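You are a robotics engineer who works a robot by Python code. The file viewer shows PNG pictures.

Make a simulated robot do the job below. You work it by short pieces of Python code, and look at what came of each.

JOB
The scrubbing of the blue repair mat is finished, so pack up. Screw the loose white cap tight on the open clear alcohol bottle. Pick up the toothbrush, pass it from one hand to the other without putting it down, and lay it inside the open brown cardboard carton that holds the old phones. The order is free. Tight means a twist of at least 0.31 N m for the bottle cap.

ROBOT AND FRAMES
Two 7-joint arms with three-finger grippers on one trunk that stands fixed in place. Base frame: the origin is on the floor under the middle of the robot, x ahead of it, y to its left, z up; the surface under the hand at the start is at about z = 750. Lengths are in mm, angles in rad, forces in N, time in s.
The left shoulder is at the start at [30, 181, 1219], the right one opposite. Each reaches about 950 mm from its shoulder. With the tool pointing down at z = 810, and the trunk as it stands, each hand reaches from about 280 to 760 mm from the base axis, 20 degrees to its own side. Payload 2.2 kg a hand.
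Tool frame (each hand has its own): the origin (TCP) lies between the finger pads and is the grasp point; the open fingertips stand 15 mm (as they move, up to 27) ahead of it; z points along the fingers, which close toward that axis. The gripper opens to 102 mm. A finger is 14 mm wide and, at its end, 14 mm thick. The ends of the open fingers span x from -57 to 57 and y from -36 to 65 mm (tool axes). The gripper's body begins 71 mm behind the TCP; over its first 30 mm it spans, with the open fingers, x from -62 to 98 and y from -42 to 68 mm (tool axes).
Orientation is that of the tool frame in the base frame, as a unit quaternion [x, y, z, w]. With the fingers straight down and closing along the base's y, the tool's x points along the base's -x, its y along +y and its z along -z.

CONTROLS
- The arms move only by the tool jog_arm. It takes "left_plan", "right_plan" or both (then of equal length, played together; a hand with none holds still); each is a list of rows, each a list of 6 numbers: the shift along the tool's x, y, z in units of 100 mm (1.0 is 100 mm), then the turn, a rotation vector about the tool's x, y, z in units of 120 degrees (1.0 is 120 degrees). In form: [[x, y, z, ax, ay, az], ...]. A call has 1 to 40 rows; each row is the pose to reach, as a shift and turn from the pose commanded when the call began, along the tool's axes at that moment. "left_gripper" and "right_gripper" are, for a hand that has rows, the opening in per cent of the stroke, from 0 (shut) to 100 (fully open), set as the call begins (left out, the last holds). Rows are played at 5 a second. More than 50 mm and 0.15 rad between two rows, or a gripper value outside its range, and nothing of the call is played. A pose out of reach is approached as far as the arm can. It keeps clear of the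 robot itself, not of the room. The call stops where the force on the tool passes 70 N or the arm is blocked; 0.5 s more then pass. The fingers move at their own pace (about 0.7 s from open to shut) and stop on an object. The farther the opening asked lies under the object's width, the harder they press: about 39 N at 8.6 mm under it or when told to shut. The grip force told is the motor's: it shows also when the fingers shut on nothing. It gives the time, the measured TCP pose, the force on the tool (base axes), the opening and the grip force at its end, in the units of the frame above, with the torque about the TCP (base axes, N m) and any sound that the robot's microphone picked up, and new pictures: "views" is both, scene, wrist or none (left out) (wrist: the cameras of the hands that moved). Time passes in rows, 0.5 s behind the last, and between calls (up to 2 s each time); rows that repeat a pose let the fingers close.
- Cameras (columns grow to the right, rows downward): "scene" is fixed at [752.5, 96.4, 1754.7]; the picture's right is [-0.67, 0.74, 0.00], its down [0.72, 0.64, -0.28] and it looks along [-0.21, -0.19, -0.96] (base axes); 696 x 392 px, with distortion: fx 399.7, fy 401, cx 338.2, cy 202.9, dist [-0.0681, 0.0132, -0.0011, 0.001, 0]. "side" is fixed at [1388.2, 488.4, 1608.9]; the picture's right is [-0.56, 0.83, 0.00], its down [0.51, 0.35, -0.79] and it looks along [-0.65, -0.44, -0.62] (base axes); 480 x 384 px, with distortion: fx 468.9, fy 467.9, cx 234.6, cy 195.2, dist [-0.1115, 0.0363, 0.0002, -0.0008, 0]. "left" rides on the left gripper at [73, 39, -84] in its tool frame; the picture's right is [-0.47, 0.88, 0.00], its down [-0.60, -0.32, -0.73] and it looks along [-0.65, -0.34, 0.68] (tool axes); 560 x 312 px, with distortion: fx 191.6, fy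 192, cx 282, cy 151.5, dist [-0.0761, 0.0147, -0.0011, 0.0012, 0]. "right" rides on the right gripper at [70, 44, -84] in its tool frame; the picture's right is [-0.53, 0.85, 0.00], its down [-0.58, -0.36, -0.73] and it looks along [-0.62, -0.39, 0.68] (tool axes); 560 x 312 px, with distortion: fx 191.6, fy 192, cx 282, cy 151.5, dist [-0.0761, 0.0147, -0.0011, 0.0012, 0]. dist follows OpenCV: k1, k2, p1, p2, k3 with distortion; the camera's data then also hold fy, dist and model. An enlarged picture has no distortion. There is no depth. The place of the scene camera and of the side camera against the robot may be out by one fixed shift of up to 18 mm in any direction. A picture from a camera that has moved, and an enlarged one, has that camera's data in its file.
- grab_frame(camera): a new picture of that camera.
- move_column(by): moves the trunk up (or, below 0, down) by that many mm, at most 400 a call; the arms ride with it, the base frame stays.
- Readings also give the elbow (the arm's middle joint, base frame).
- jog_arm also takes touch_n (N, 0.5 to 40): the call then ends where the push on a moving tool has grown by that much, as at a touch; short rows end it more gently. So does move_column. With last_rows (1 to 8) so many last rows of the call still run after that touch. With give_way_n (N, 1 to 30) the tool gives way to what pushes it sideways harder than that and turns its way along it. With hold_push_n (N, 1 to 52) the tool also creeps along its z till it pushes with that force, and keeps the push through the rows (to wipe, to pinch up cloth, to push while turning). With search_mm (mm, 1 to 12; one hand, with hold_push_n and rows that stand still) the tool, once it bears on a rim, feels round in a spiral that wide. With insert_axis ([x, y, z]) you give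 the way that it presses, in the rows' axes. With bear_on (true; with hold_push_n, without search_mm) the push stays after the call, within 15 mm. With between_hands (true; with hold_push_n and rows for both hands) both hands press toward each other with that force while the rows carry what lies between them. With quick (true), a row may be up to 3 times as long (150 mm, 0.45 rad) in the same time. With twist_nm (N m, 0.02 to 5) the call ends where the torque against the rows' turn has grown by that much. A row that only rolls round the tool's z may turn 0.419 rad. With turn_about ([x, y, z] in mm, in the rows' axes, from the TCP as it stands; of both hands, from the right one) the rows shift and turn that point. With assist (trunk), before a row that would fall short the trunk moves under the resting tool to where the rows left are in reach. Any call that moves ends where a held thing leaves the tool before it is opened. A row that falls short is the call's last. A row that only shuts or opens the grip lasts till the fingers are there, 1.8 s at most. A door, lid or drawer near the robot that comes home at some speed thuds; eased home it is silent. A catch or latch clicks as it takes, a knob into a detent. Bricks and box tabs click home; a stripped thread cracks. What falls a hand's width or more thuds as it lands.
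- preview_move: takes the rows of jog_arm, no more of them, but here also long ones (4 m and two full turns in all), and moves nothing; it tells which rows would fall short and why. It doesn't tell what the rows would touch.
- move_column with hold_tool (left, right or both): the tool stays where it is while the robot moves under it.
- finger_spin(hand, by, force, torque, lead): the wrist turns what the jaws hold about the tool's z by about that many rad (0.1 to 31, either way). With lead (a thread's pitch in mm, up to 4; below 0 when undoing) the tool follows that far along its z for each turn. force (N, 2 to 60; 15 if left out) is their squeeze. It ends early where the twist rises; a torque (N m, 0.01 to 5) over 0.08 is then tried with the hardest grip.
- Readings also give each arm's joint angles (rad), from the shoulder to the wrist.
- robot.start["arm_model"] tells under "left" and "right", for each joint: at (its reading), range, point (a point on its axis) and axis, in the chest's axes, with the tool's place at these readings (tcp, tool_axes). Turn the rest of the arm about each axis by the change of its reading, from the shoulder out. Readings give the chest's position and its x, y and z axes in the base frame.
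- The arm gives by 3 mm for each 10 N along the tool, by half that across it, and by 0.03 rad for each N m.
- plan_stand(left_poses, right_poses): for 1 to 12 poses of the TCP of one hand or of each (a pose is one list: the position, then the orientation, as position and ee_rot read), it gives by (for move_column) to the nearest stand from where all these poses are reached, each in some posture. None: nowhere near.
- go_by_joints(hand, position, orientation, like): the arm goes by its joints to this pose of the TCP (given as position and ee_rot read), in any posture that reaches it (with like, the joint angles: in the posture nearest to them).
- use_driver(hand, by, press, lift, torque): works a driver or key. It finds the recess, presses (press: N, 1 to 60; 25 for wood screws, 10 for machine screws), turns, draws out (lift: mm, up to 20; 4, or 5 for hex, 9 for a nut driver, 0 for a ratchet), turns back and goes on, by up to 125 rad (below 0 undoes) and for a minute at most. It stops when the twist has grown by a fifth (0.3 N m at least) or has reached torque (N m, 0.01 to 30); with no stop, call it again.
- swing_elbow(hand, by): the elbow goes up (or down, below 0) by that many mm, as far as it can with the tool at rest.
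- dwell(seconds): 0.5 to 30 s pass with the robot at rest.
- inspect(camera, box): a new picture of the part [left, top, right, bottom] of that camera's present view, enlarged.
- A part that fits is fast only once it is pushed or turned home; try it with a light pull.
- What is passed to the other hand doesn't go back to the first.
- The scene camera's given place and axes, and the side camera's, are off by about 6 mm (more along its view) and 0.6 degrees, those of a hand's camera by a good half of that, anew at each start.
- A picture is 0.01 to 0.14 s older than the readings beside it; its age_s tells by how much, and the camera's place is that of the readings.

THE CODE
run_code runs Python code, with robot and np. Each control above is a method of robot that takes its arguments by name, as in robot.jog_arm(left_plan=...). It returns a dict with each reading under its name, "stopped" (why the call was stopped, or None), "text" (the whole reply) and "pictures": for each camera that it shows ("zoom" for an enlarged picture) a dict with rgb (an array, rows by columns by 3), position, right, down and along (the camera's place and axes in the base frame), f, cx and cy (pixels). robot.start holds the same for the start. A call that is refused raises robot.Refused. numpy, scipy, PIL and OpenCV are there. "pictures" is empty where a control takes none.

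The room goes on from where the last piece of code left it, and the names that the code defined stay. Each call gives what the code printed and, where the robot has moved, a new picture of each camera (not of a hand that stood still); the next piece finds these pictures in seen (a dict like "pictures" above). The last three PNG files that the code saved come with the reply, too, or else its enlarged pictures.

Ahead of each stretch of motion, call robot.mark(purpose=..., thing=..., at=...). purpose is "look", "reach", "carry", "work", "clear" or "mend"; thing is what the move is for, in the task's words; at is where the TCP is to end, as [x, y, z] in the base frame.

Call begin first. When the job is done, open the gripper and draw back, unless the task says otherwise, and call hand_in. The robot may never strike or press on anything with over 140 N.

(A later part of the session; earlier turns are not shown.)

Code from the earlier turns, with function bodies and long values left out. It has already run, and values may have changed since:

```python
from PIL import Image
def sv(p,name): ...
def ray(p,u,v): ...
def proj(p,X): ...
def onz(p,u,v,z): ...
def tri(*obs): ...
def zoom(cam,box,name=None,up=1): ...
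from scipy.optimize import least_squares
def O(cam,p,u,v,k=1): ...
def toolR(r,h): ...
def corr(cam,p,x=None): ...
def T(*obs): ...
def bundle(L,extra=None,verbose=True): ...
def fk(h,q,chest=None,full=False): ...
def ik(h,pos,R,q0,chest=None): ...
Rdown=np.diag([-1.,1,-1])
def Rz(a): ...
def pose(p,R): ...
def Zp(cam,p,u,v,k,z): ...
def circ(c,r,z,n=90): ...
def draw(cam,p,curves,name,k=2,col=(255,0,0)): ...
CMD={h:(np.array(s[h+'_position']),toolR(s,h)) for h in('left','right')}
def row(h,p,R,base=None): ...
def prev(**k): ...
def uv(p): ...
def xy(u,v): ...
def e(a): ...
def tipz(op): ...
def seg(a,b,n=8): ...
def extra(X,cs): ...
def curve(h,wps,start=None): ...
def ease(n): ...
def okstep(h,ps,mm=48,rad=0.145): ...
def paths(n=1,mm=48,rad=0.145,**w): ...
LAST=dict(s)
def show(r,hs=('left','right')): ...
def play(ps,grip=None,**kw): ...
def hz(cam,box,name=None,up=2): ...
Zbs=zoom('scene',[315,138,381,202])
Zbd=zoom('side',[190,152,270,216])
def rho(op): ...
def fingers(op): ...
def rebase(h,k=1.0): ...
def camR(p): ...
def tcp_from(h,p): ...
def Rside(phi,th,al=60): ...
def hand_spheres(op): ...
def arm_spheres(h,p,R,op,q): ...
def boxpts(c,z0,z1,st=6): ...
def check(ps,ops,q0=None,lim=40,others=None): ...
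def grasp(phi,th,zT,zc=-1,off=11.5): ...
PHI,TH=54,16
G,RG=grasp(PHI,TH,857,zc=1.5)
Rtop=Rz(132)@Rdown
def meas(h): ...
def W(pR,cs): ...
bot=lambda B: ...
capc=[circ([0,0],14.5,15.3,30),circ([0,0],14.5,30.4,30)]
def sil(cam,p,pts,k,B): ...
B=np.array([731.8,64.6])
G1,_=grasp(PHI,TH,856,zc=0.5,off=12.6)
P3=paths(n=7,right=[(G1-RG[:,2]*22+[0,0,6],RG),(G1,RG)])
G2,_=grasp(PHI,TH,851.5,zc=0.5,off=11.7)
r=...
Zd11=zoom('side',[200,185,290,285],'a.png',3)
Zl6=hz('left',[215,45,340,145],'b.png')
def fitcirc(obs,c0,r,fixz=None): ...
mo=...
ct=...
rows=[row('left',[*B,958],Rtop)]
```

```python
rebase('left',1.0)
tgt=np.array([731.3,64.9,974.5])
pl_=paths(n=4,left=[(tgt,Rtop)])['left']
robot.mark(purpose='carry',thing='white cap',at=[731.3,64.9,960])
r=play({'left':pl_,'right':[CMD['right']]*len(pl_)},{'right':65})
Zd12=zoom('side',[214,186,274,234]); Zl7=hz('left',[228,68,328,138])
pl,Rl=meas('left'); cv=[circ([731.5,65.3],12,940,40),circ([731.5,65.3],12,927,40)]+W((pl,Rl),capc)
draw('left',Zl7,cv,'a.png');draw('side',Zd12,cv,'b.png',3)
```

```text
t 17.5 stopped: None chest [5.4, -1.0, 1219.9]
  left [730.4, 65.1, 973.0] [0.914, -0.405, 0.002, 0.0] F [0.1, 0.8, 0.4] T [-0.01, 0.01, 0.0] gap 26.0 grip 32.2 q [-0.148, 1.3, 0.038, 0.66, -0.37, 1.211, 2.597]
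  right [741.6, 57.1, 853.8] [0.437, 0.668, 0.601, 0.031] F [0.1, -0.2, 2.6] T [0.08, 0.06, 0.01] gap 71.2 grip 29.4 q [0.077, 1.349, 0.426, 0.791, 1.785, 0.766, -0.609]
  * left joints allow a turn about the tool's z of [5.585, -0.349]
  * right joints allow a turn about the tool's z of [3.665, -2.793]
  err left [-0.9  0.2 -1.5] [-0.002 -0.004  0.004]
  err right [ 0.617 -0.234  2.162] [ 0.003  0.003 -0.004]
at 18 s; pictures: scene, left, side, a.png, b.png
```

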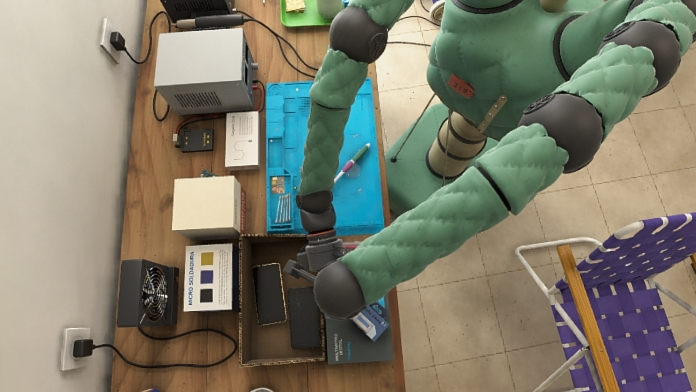

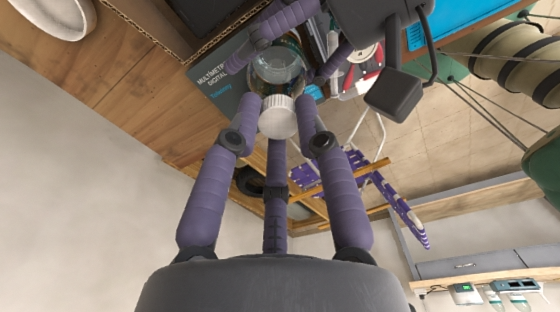

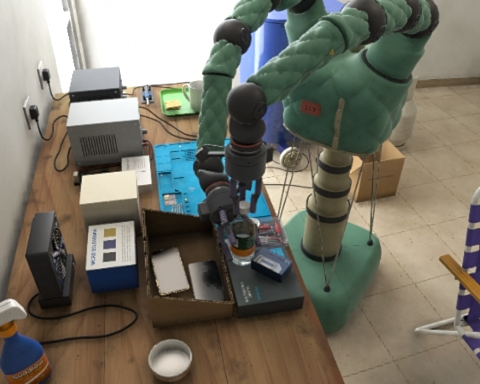

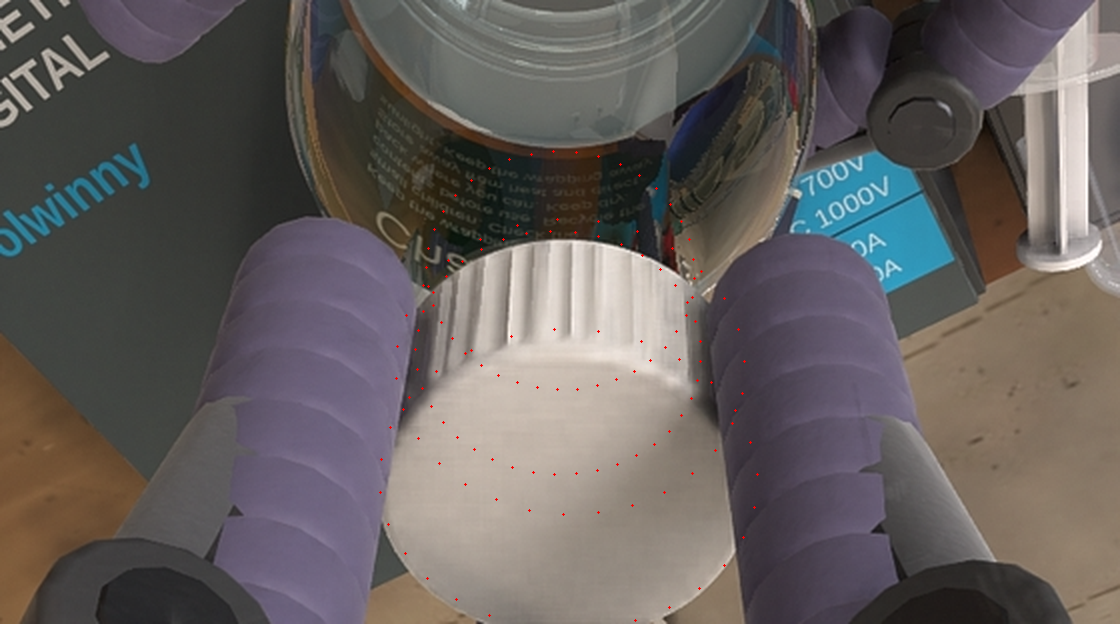

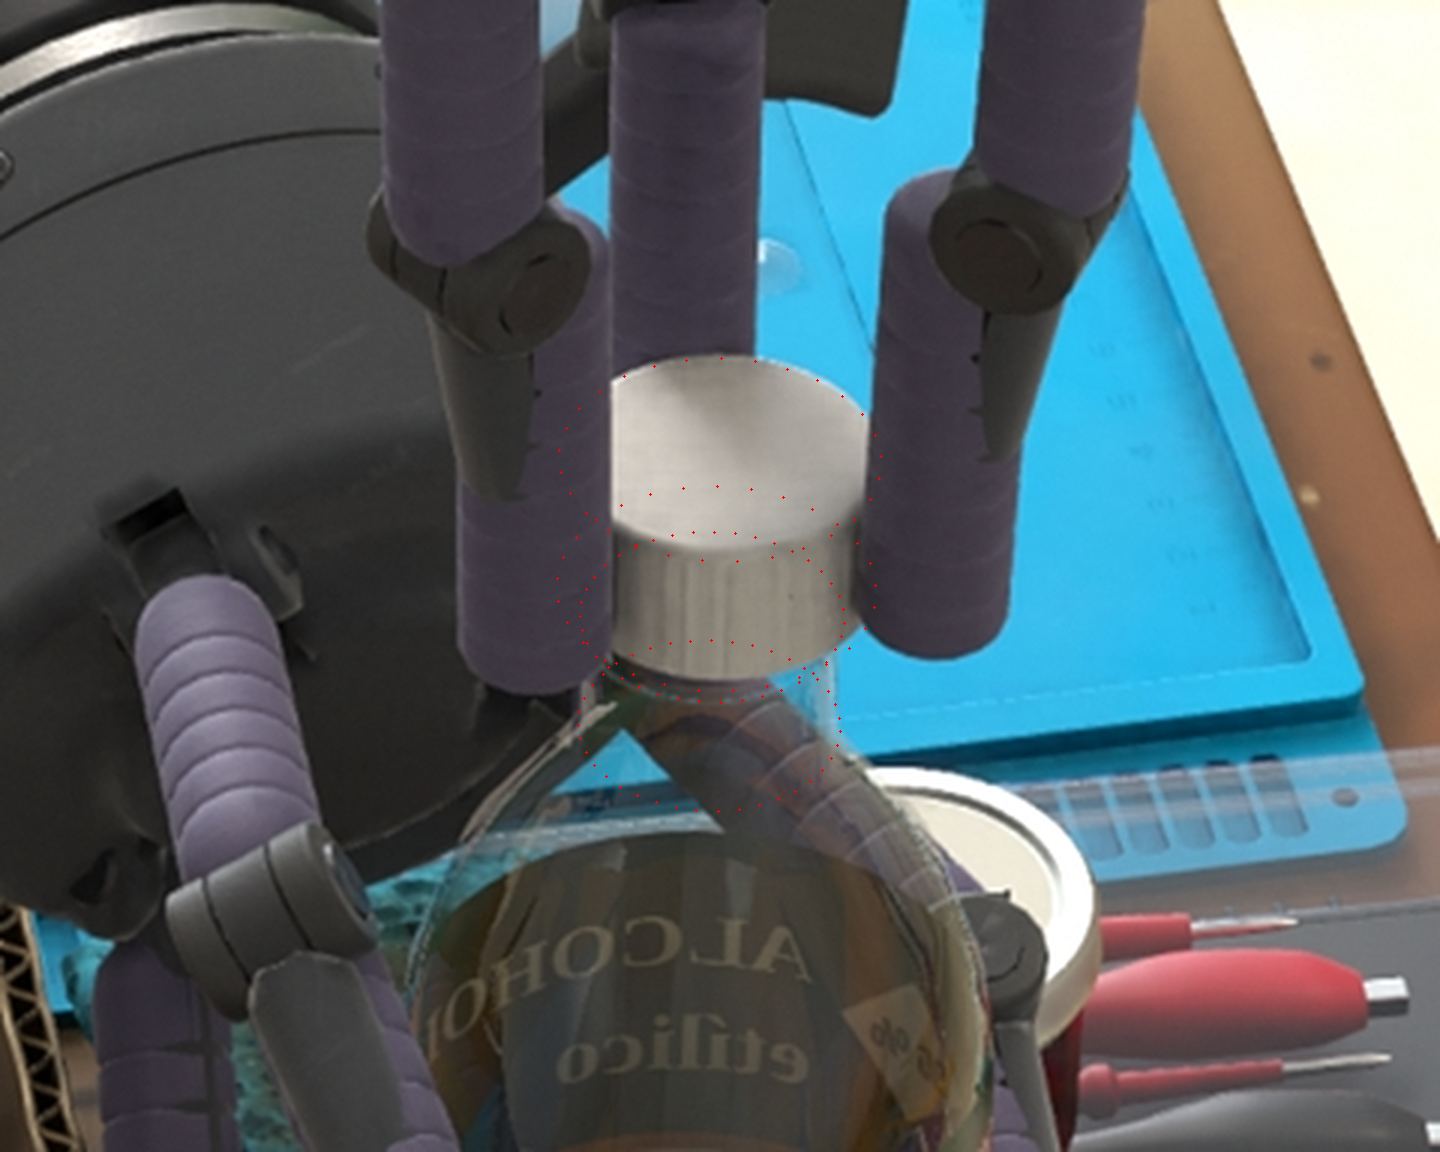

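```python
rebase('left',1.0); p0,R0=CMD['left']
ps=[(p0+np.array([0.5*min(1,i/2),-0.1,-2.0*i]),R0) for i in range(1,11)]
r=play({'left':ps},touch_n=4)
print(r['text'])
Zd12=zoom('side',[214,186,274,234],'a.png',3); Zl7=hz('left',[228,68,328,138],'b.png')
```

```text
t 18.9 stopped: stopped in row 4 (left hand): the force on the tool changed by as much as was asked; the commanded pose now lies on the row's line, as far along as the tool got chest [5.6, -1.0, 1219.9]
  left [731.8, 66.8, 968.7] [0.915, -0.405, -0.001, -0.001] F [0.0, 0.3, 0.2] T [0.01, 0.03, -0.02] gap 26.0 grip 32.0 q [-0.148, 1.328, 0.026, 0.63, -0.372, 1.232, 2.594]
  right [741.7, 57.0, 853.7] [0.438, 0.668, 0.601, 0.029] F [-0.5, -0.5, 1.4] T [0.03, -0.02, -0.03] gap 71.2 grip 29.0 q [0.079, 1.349, 0.426, 0.791, 1.785, 0.766, -0.607]
  * left joints allow a turn about the tool's z of [5.585, -0.349]
  * stopped in row 4 (left hand) the force on the tool changed by as much as was asked; the commanded pose now lies on the row's line, as far along as the tool got
  err left [ 0.9  1.8 15.7] [0.004 0.005 0.001]
time_s: 18.9
left_position: [731.8, 66.8, 968.7]
left_ee_rot: [0.915, -0.405, -0.001, -0.001]
left_ft_force: [0.0, 0.3, 0.2]
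left_wrist_torque: [0.01, 0.03, -0.02]
left_finger_gap: 26.0
left_finger_force: 32.0
left_joint angles: [-0.148, 1.328, 0.026, 0.63, -0.372, 1.232, 2.594]
left_elbow: [400.6, 147.4, 1284.5]
right_position: [741.7, 57.0, 853.7]
right_ee_rot: [0.438, 0.668, 0.601, 0.029]
right_ft_force: [-0.5, -0.5, 1.4]
right_wrist_torque: [0.03, -0.02, -0.03]
right_finger_gap: 71.2
right_finger_force: 29.0
right_joint angles: [0.079, 1.349, 0.426, 0.791, 1.785, 0.766, -0.607]
right_elbow: [385.4, -195.5, 1179.4]
left joints allow a turn about the tool's z of: [5.585, -0.349]
trunk travel left (down, up): [-304.0, 236.0]
chest position: [5.6, -1.0, 1219.9]
chest axes: [[1.0, 0.0, -0.0046], [0.0, 1.0, 0.0002], [0.0046, -0.0002, 1.0]]
stopped in row 4 (left hand): the force on the tool changed by as much as was asked; the commanded pose now lies on the row's line, as far along as the tool got
at 19 s; pictures: scene, left, side, a.png, b.png
```

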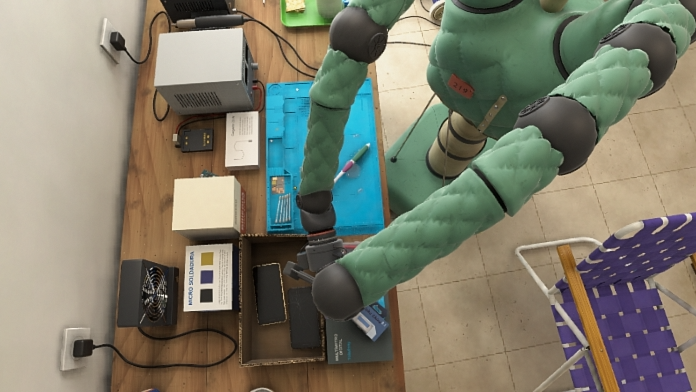

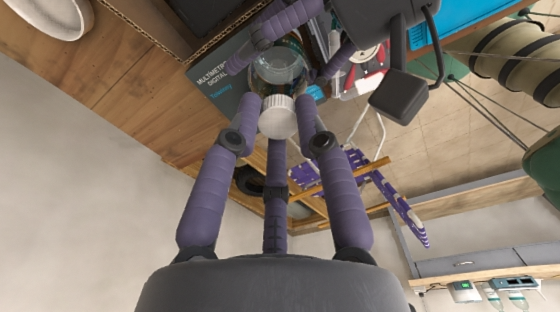

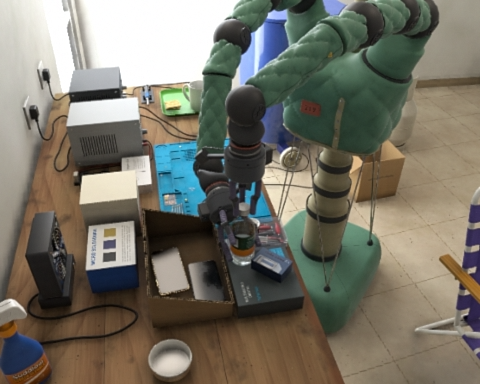

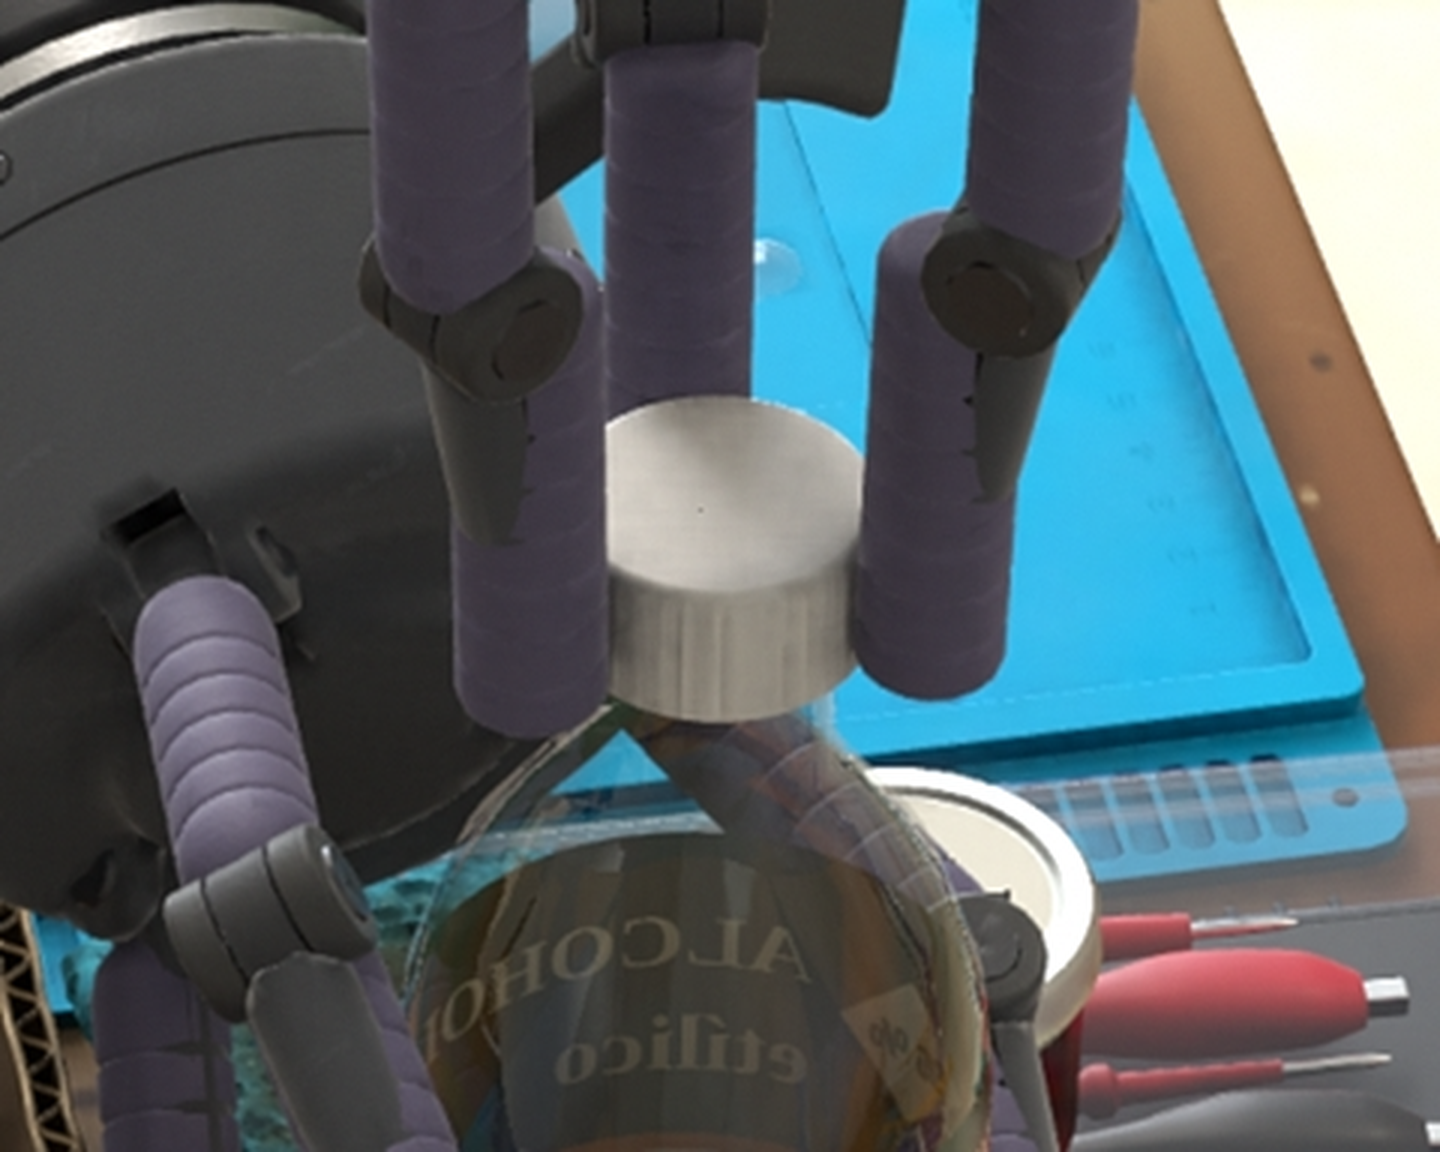

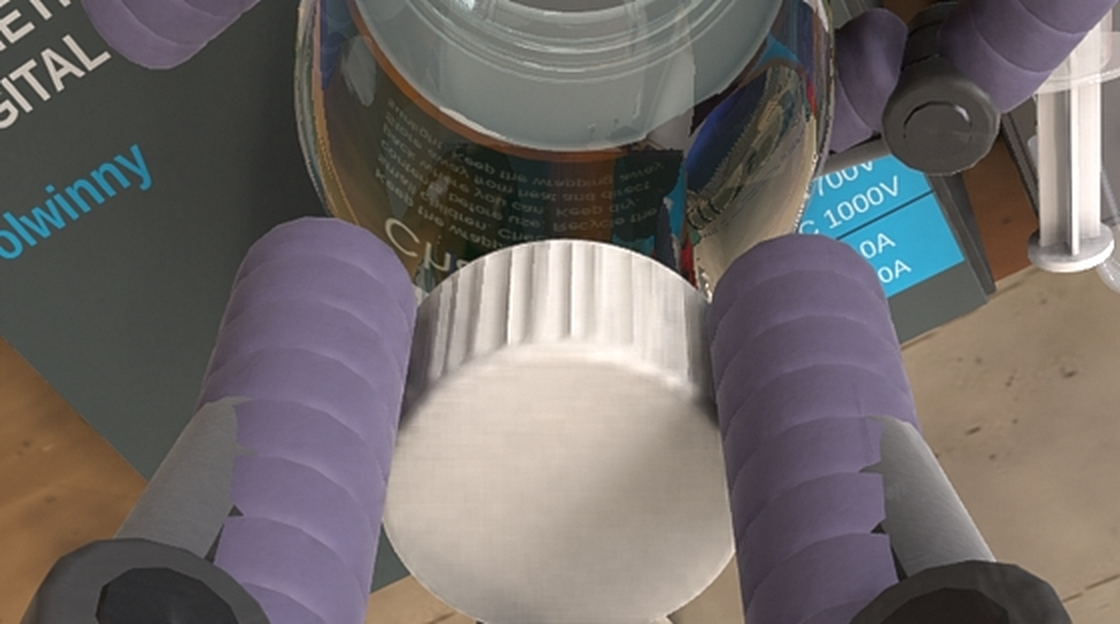

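```python
robot.mark(purpose='work',thing='white cap',at=[731.3,65.3,958])
def raw(fn,**k):
    r=getattr(robot,fn)(**k); LAST.update({a:v for a,v in r.items() if a!='pictures'}); show(r); return r
r=raw('jog_arm',left_plan=[[0]*6]*4,hold_push_n=6)
Zd12=zoom('side',[214,186,274,234],'a.png',3); Zl7=hz('left',[228,68,328,138],'b.png')
```

```text
t 19.9 stopped: None chest [5.1, -1.1, 1220.0]
  left [732.1, 66.7, 968.3] [0.914, -0.405, 0.0, -0.001] F [-1.7, -0.5, 6.3] T [-0.06, -0.04, -0.01] gap 26.0 grip 31.7 q [-0.147, 1.328, 0.026, 0.628, -0.37, 1.229, 2.592]
  right [741.8, 57.0, 853.7] [0.439, 0.668, 0.6, 0.028] F [2.2, 0.4, 0.1] T [0.02, 0.03, 0.0] gap 71.2 grip 28.8 q [0.077, 1.351, 0.422, 0.791, 1.782, 0.764, -0.6]
  * left joints allow a turn about the tool's z of [5.585, -0.349]
at 20 s; pictures: scene, side, a.png, b.png
```

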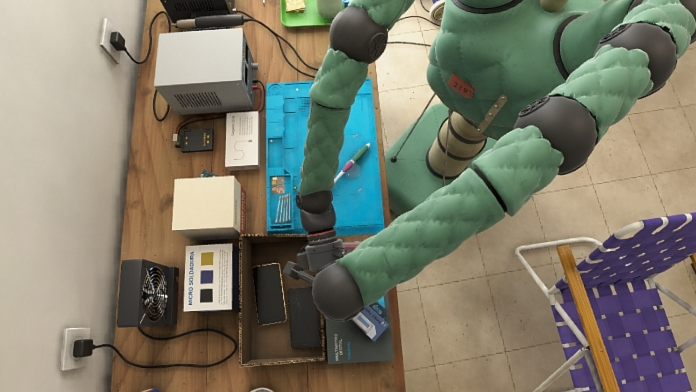

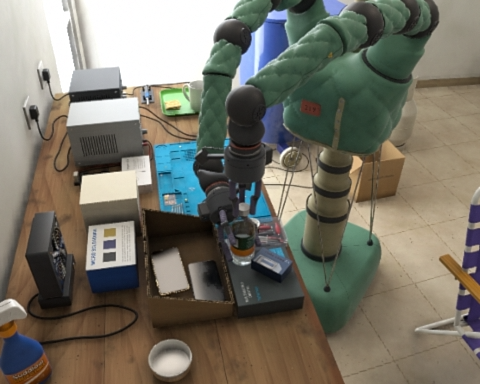

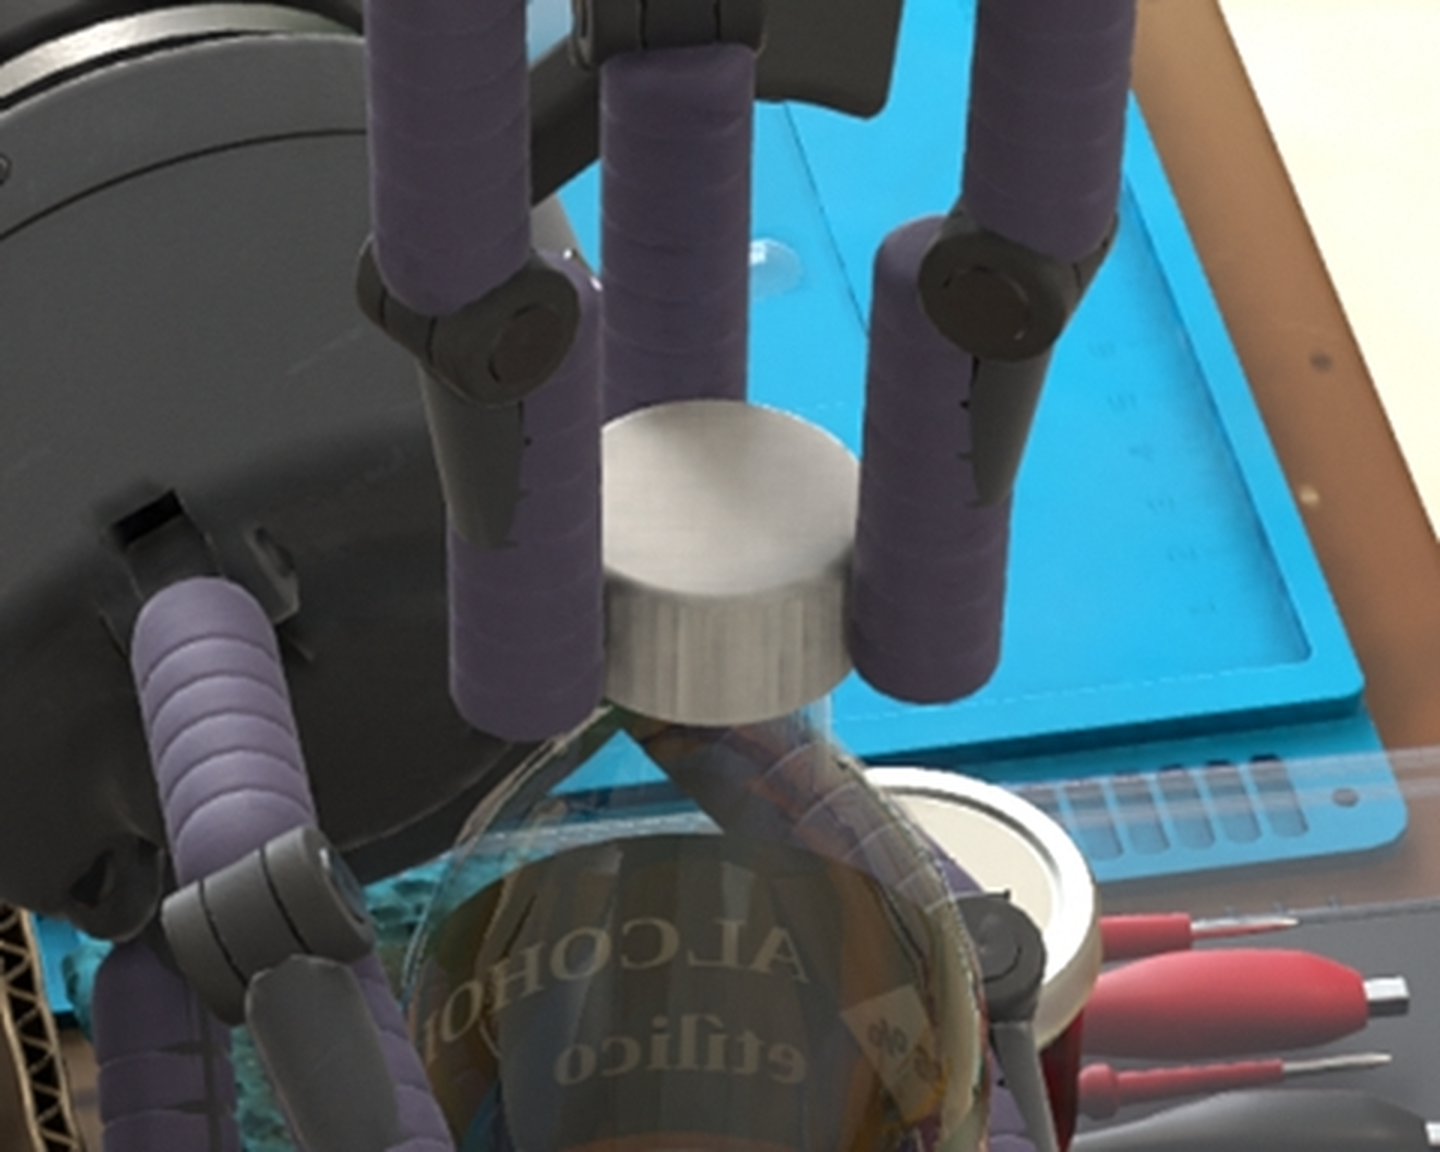

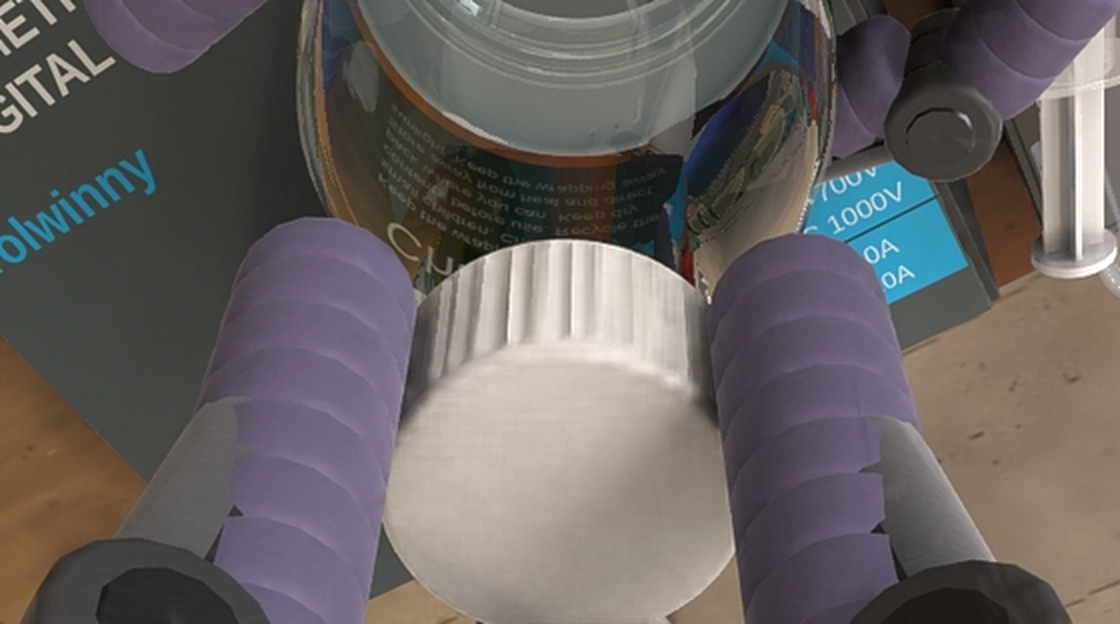

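```python
r=raw('jog_arm',left_plan=[[0]*6]*3,hold_push_n=8,search_mm=3)
Zd12=zoom('side',[214,186,274,234],'a.png',3); Zl7=hz('left',[228,68,328,138],'b.png')
```

```text
t 37.4 stopped: None chest [3.8, -0.0, 1217.9]
  left [732.0, 67.3, 960.2] [0.912, -0.41, 0.003, 0.003] F [-1.2, -3.1, 8.4] T [-0.11, 0.14, 0.02] gap 25.5 grip 31.7 q [-0.138, 1.337, 0.04, 0.613, -0.363, 1.218, 2.569]
  right [740.3, 57.7, 852.0] [0.439, 0.669, 0.6, 0.032] F [-1.6, 1.1, 0.4] T [-0.2, -0.12, -0.02] gap 70.7 grip 28.1 q [0.077, 1.347, 0.426, 0.791, 1.785, 0.761, -0.609]
  * left joints allow a turn about the tool's z of [5.585, -0.349]
  * the left tool went since the first touch [0.1, 1.8, 0.2]
at 37 s; pictures: scene, left, side, a.png, b.png
```

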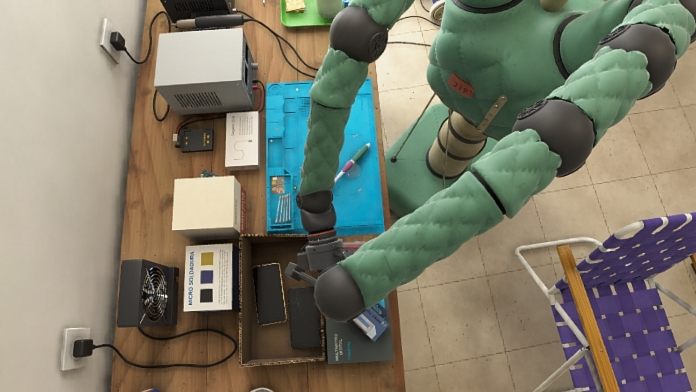

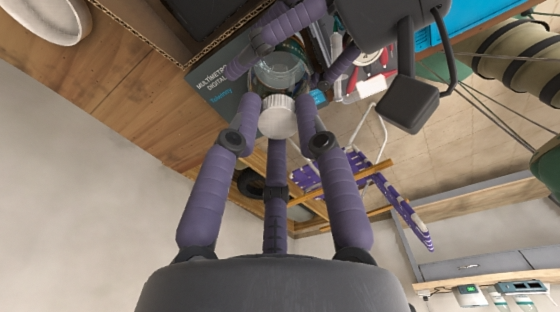

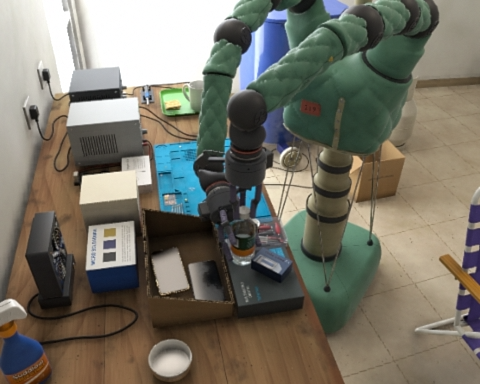

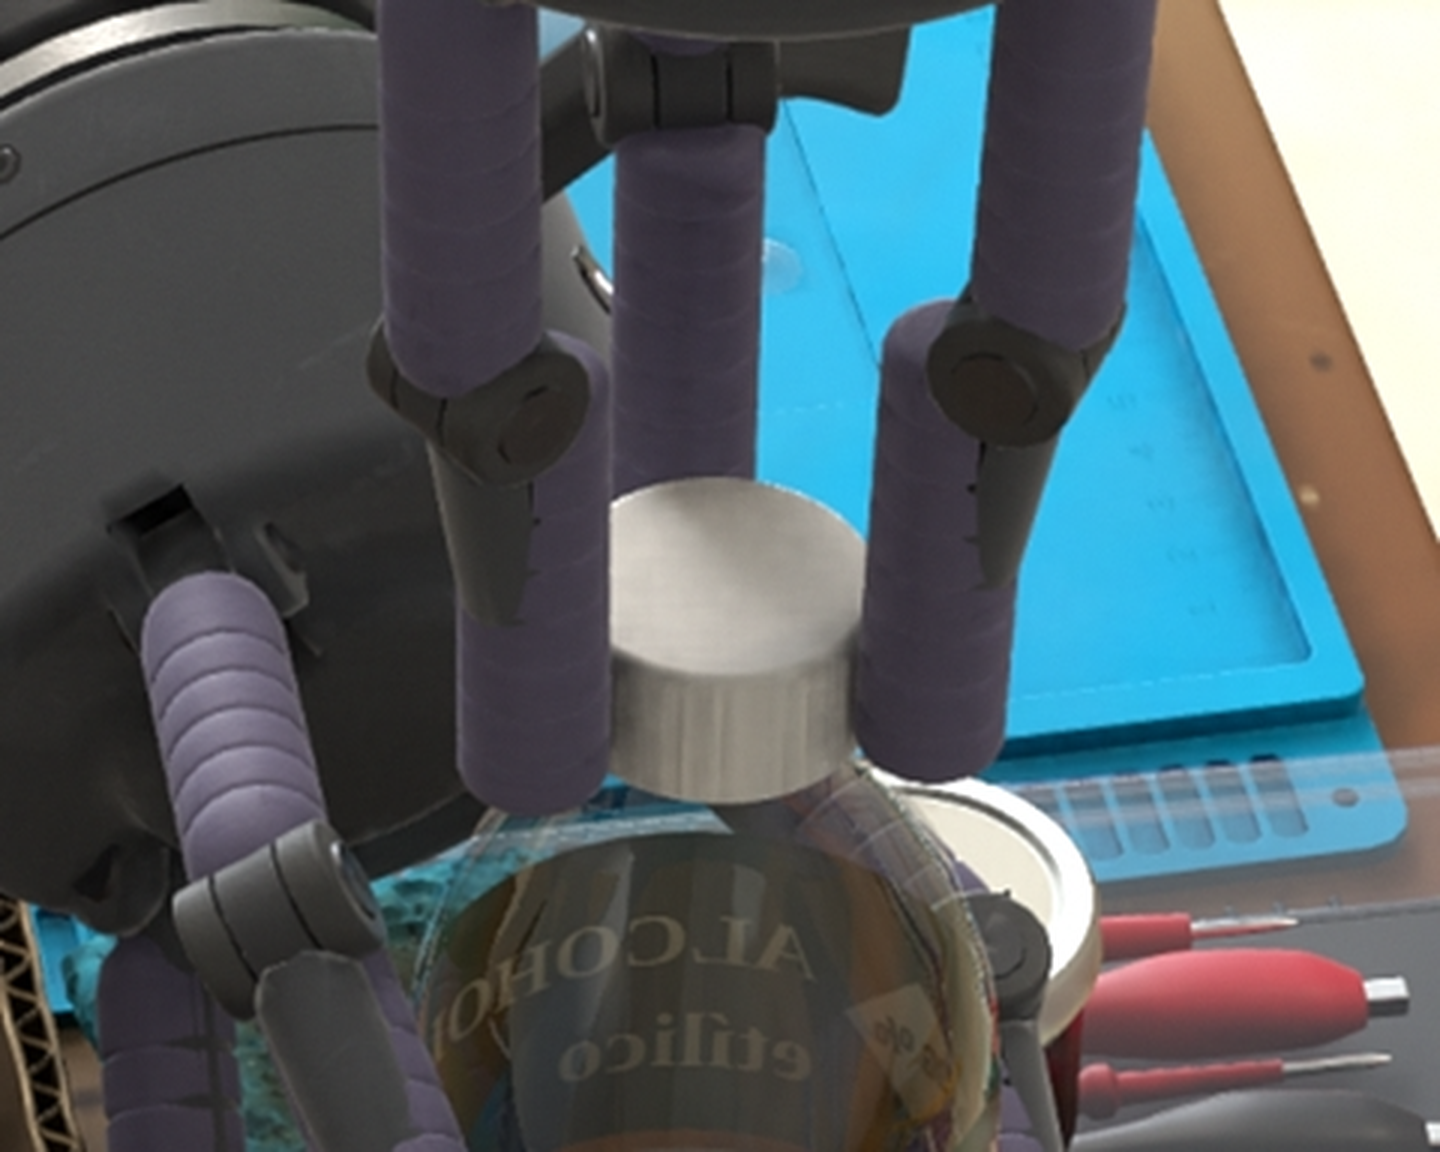

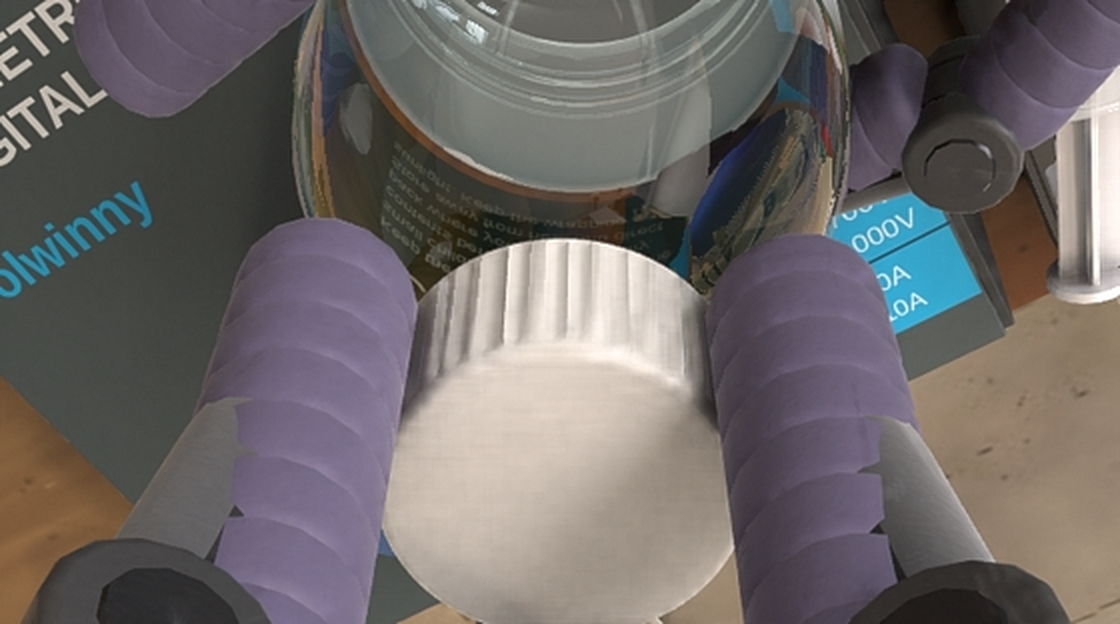

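```python
pl,Rl=meas('left'); d=Rl.T@np.array([-0.6,-1.4,0])/100; U=np.radians(120)
rows=[[float(d[0]),float(d[1]),0,0,0,float(a/U)] for a in np.concatenate([[0.03,0.1],0.1+0.14*np.arange(1,39)])]
robot.mark(purpose='work',thing='white cap',at=[731.4,65.8,957])
r=raw('jog_arm',left_plan=rows,hold_push_n=5,twist_nm=0.25)
Zd12=zoom('side',[200,180,290,280],'a.png',3); Zl7=hz('left',[190,20,370,150],'b.png')
```

```text
t 44.8 stopped: stopped in row 35 (left hand): the torque grew by the amount asked; the commanded pose is now the measured one chest [6.5, -0.3, 1218.2]
  left [732.9, 67.0, 957.9] [0.885, 0.466, -0.004, 0.002] F [-0.1, -0.1, 1.4] T [-0.04, 0.06, -0.39] gap 25.5 grip 31.8 q [-0.138, 1.372, -0.044, 0.674, -0.365, 1.211, -1.892]
  right [740.6, 57.7, 852.0] [0.435, 0.668, 0.603, 0.03] F [0.1, 0.8, 0.2] T [0.04, -0.02, 0.41] gap 70.7 grip 27.6 q [0.079, 1.351, 0.426, 0.789, 1.782, 0.773, -0.611]
  * left joints allow a turn about the tool's z of [1.047, -4.887]
  * stopped in row 35 (left hand) the torque grew by the amount asked; the commanded pose is now the measured one
at 45 s; pictures: scene, left, side, a.png, b.png
```

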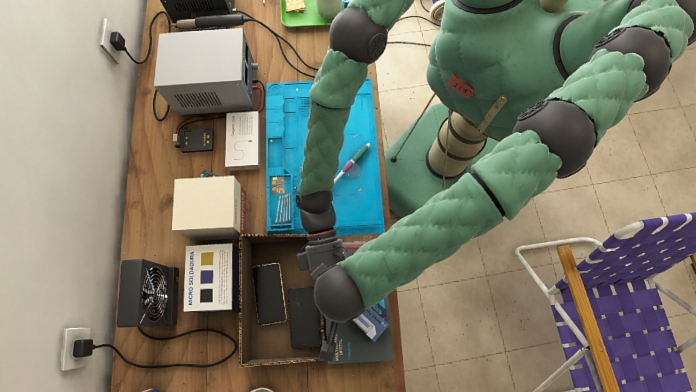

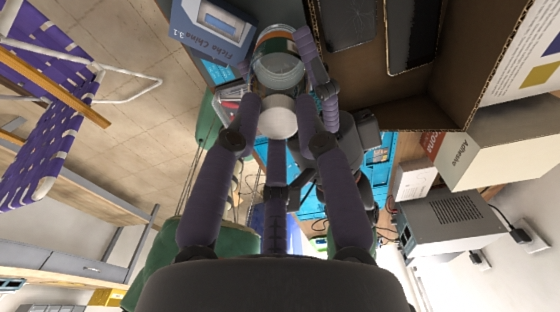

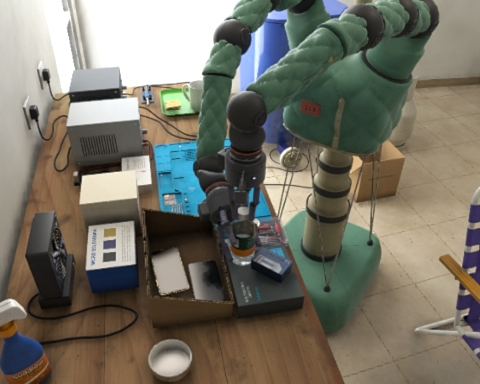

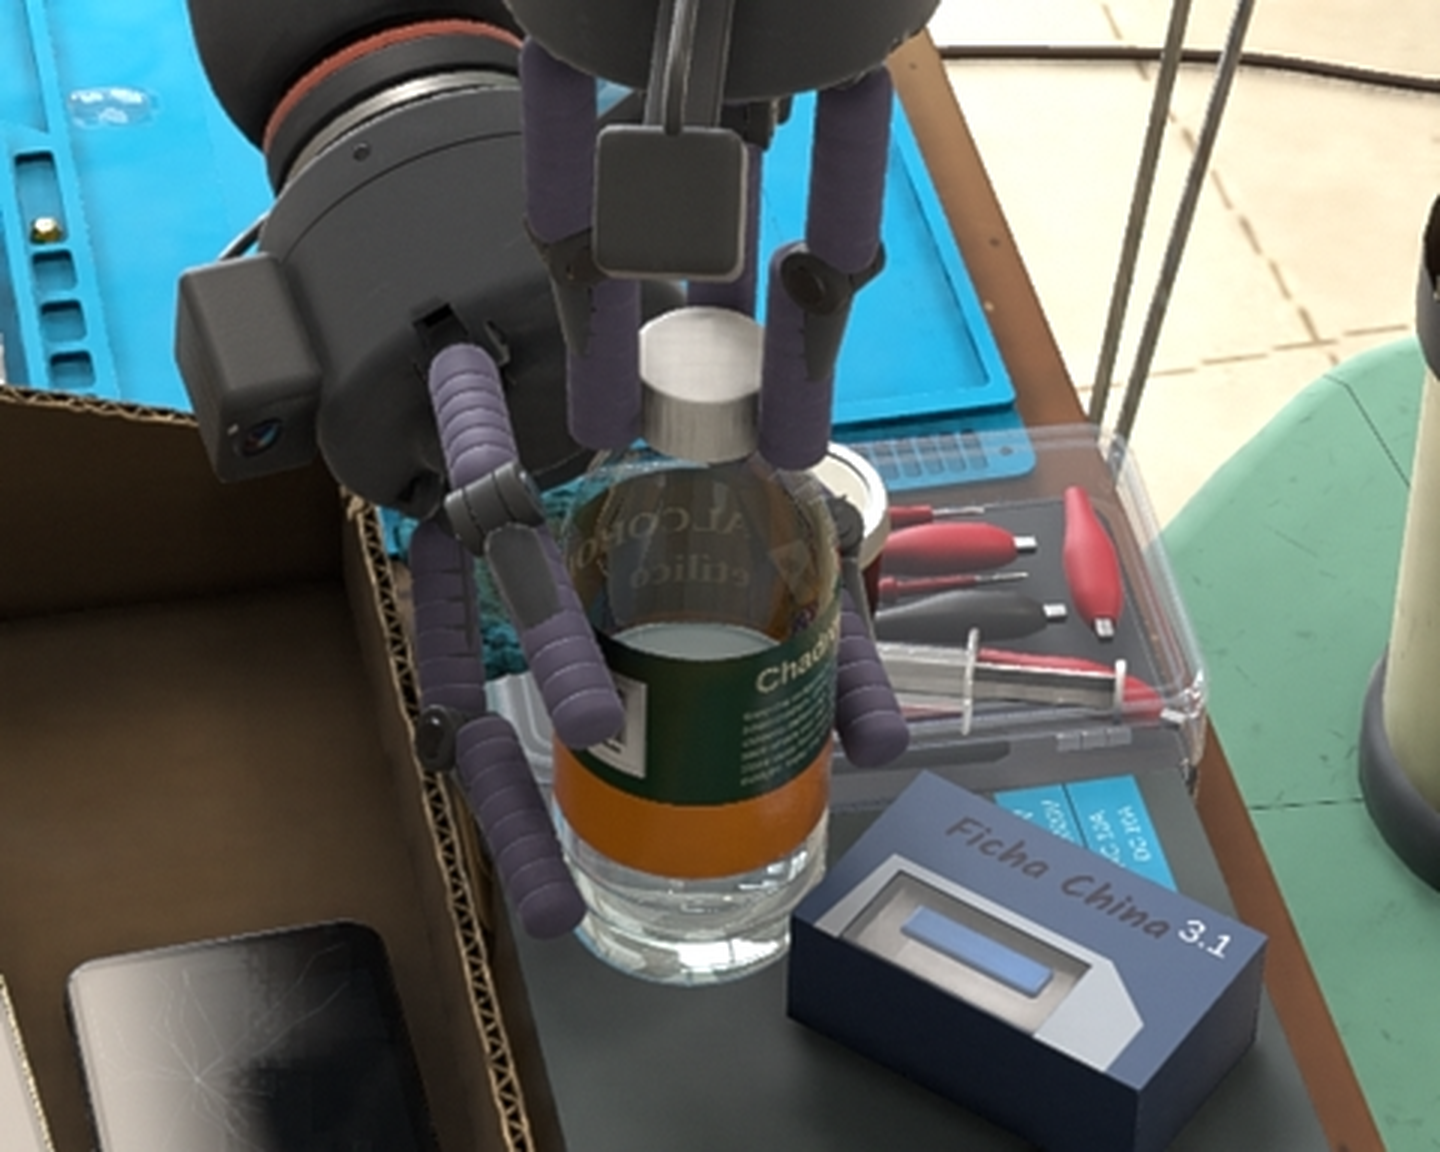

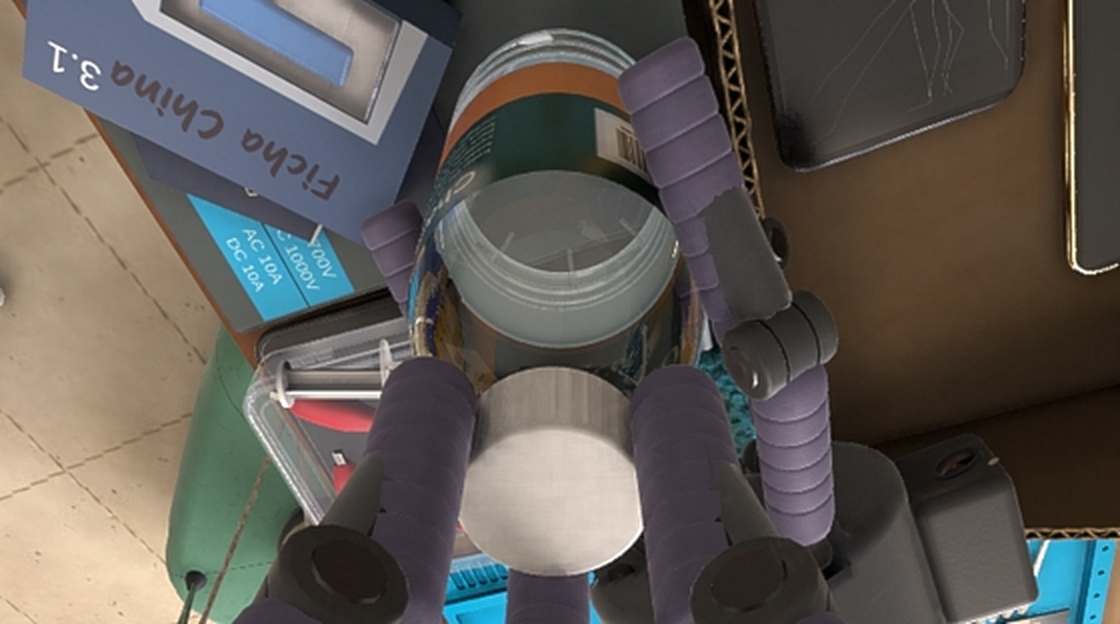

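```python
def yaw(h='left'):
    R=toolR(LAST,h)@Rdown.T; return np.arctan2(R[1,0],R[0,0])
print('yaw',yaw())
r=raw('jog_arm',left_plan=[[0,0,0,0,0,a/U] for a in(0.03,0.06,0.09)]); print('yaw',yaw())
Zl8=hz('left',[190,20,370,150],'b.png')
```

```text
yaw -2.172263429214301
t 45.8 stopped: None chest [6.3, -0.2, 1218.2]
  left [733.2, 67.1, 958.0] [0.896, 0.443, -0.003, 0.004] F [0.6, -0.8, -0.5] T [-0.03, 0.05, 0.41] gap 25.5 grip 31.2 q [-0.136, 1.368, -0.042, 0.677, -0.361, 1.204, -1.946]
  right [740.4, 58.0, 852.7] [0.442, 0.663, 0.603, 0.04] F [-2.0, 1.0, 0.1] T [-0.03, -0.15, -0.46] gap 70.7 grip 27.6 q [0.073, 1.333, 0.45, 0.792, 1.834, 0.763, -0.651]
  * left joints allow a turn about the tool's z of [1.047, -4.887]
yaw -2.223266074302265
at 46 s; pictures: scene, left, side, b.png
```

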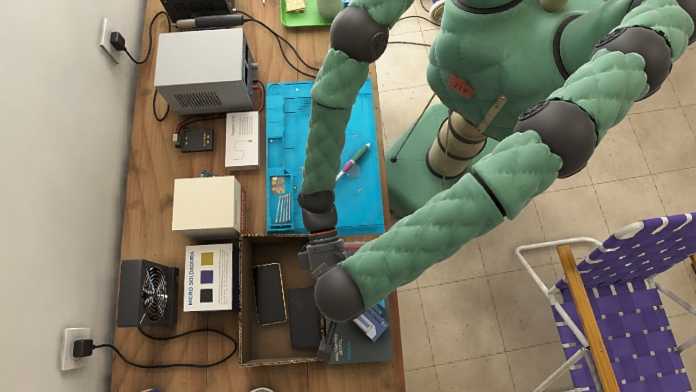

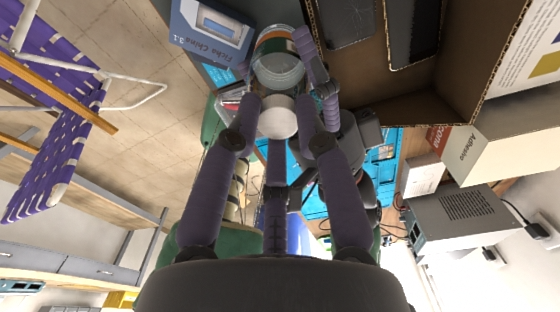

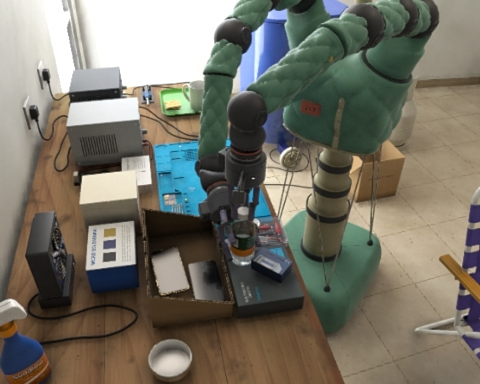

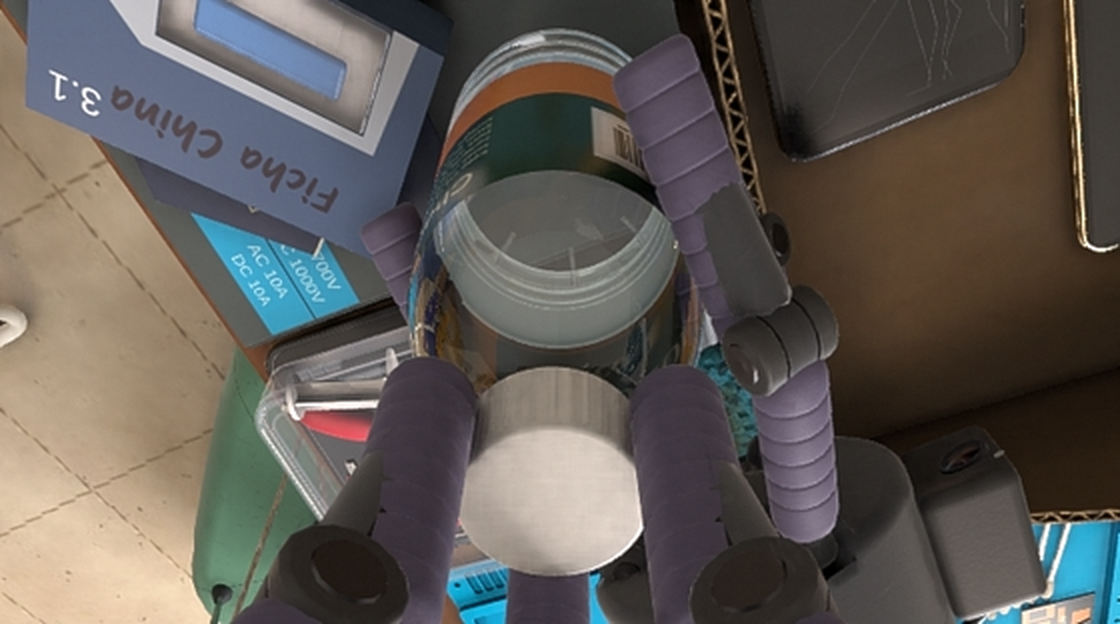

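```python
r=raw('jog_arm',left_plan=[[0,0,0,0,0,a/U] for a in(0.03,0.06)]); print('yaw',yaw())
Zl8=hz('left',[190,20,370,150],'b.png')
for p,n,k in((Zbs,'a.png',2),(Zbd,'c.png',3)):
    im=Image.fromarray(p['rgb']); im.resize((im.width*k,im.height*k),Image.LANCZOS).save(n)
```

```text
t 46.5 stopped: None chest [6.3, -0.3, 1218.2]
  left [733.0, 67.1, 958.0] [0.908, 0.418, -0.002, 0.004] F [1.6, -0.7, -0.2] T [-0.04, -0.03, 0.49] gap 25.5 grip 31.5 q [-0.138, 1.367, -0.042, 0.681, -0.365, 1.203, -1.997]
  right [740.3, 58.1, 852.7] [0.442, 0.663, 0.603, 0.041] F [-1.7, 0.8, 1.1] T [-0.02, -0.19, -0.48] gap 70.7 grip 27.9 q [0.073, 1.333, 0.452, 0.792, 1.84, 0.764, -0.654]
  * left joints allow a turn about the tool's z of [0.873, -5.061]
yaw -2.278753038743962
at 46 s; pictures: scene, left, side, b.png, a.png, c.png
```

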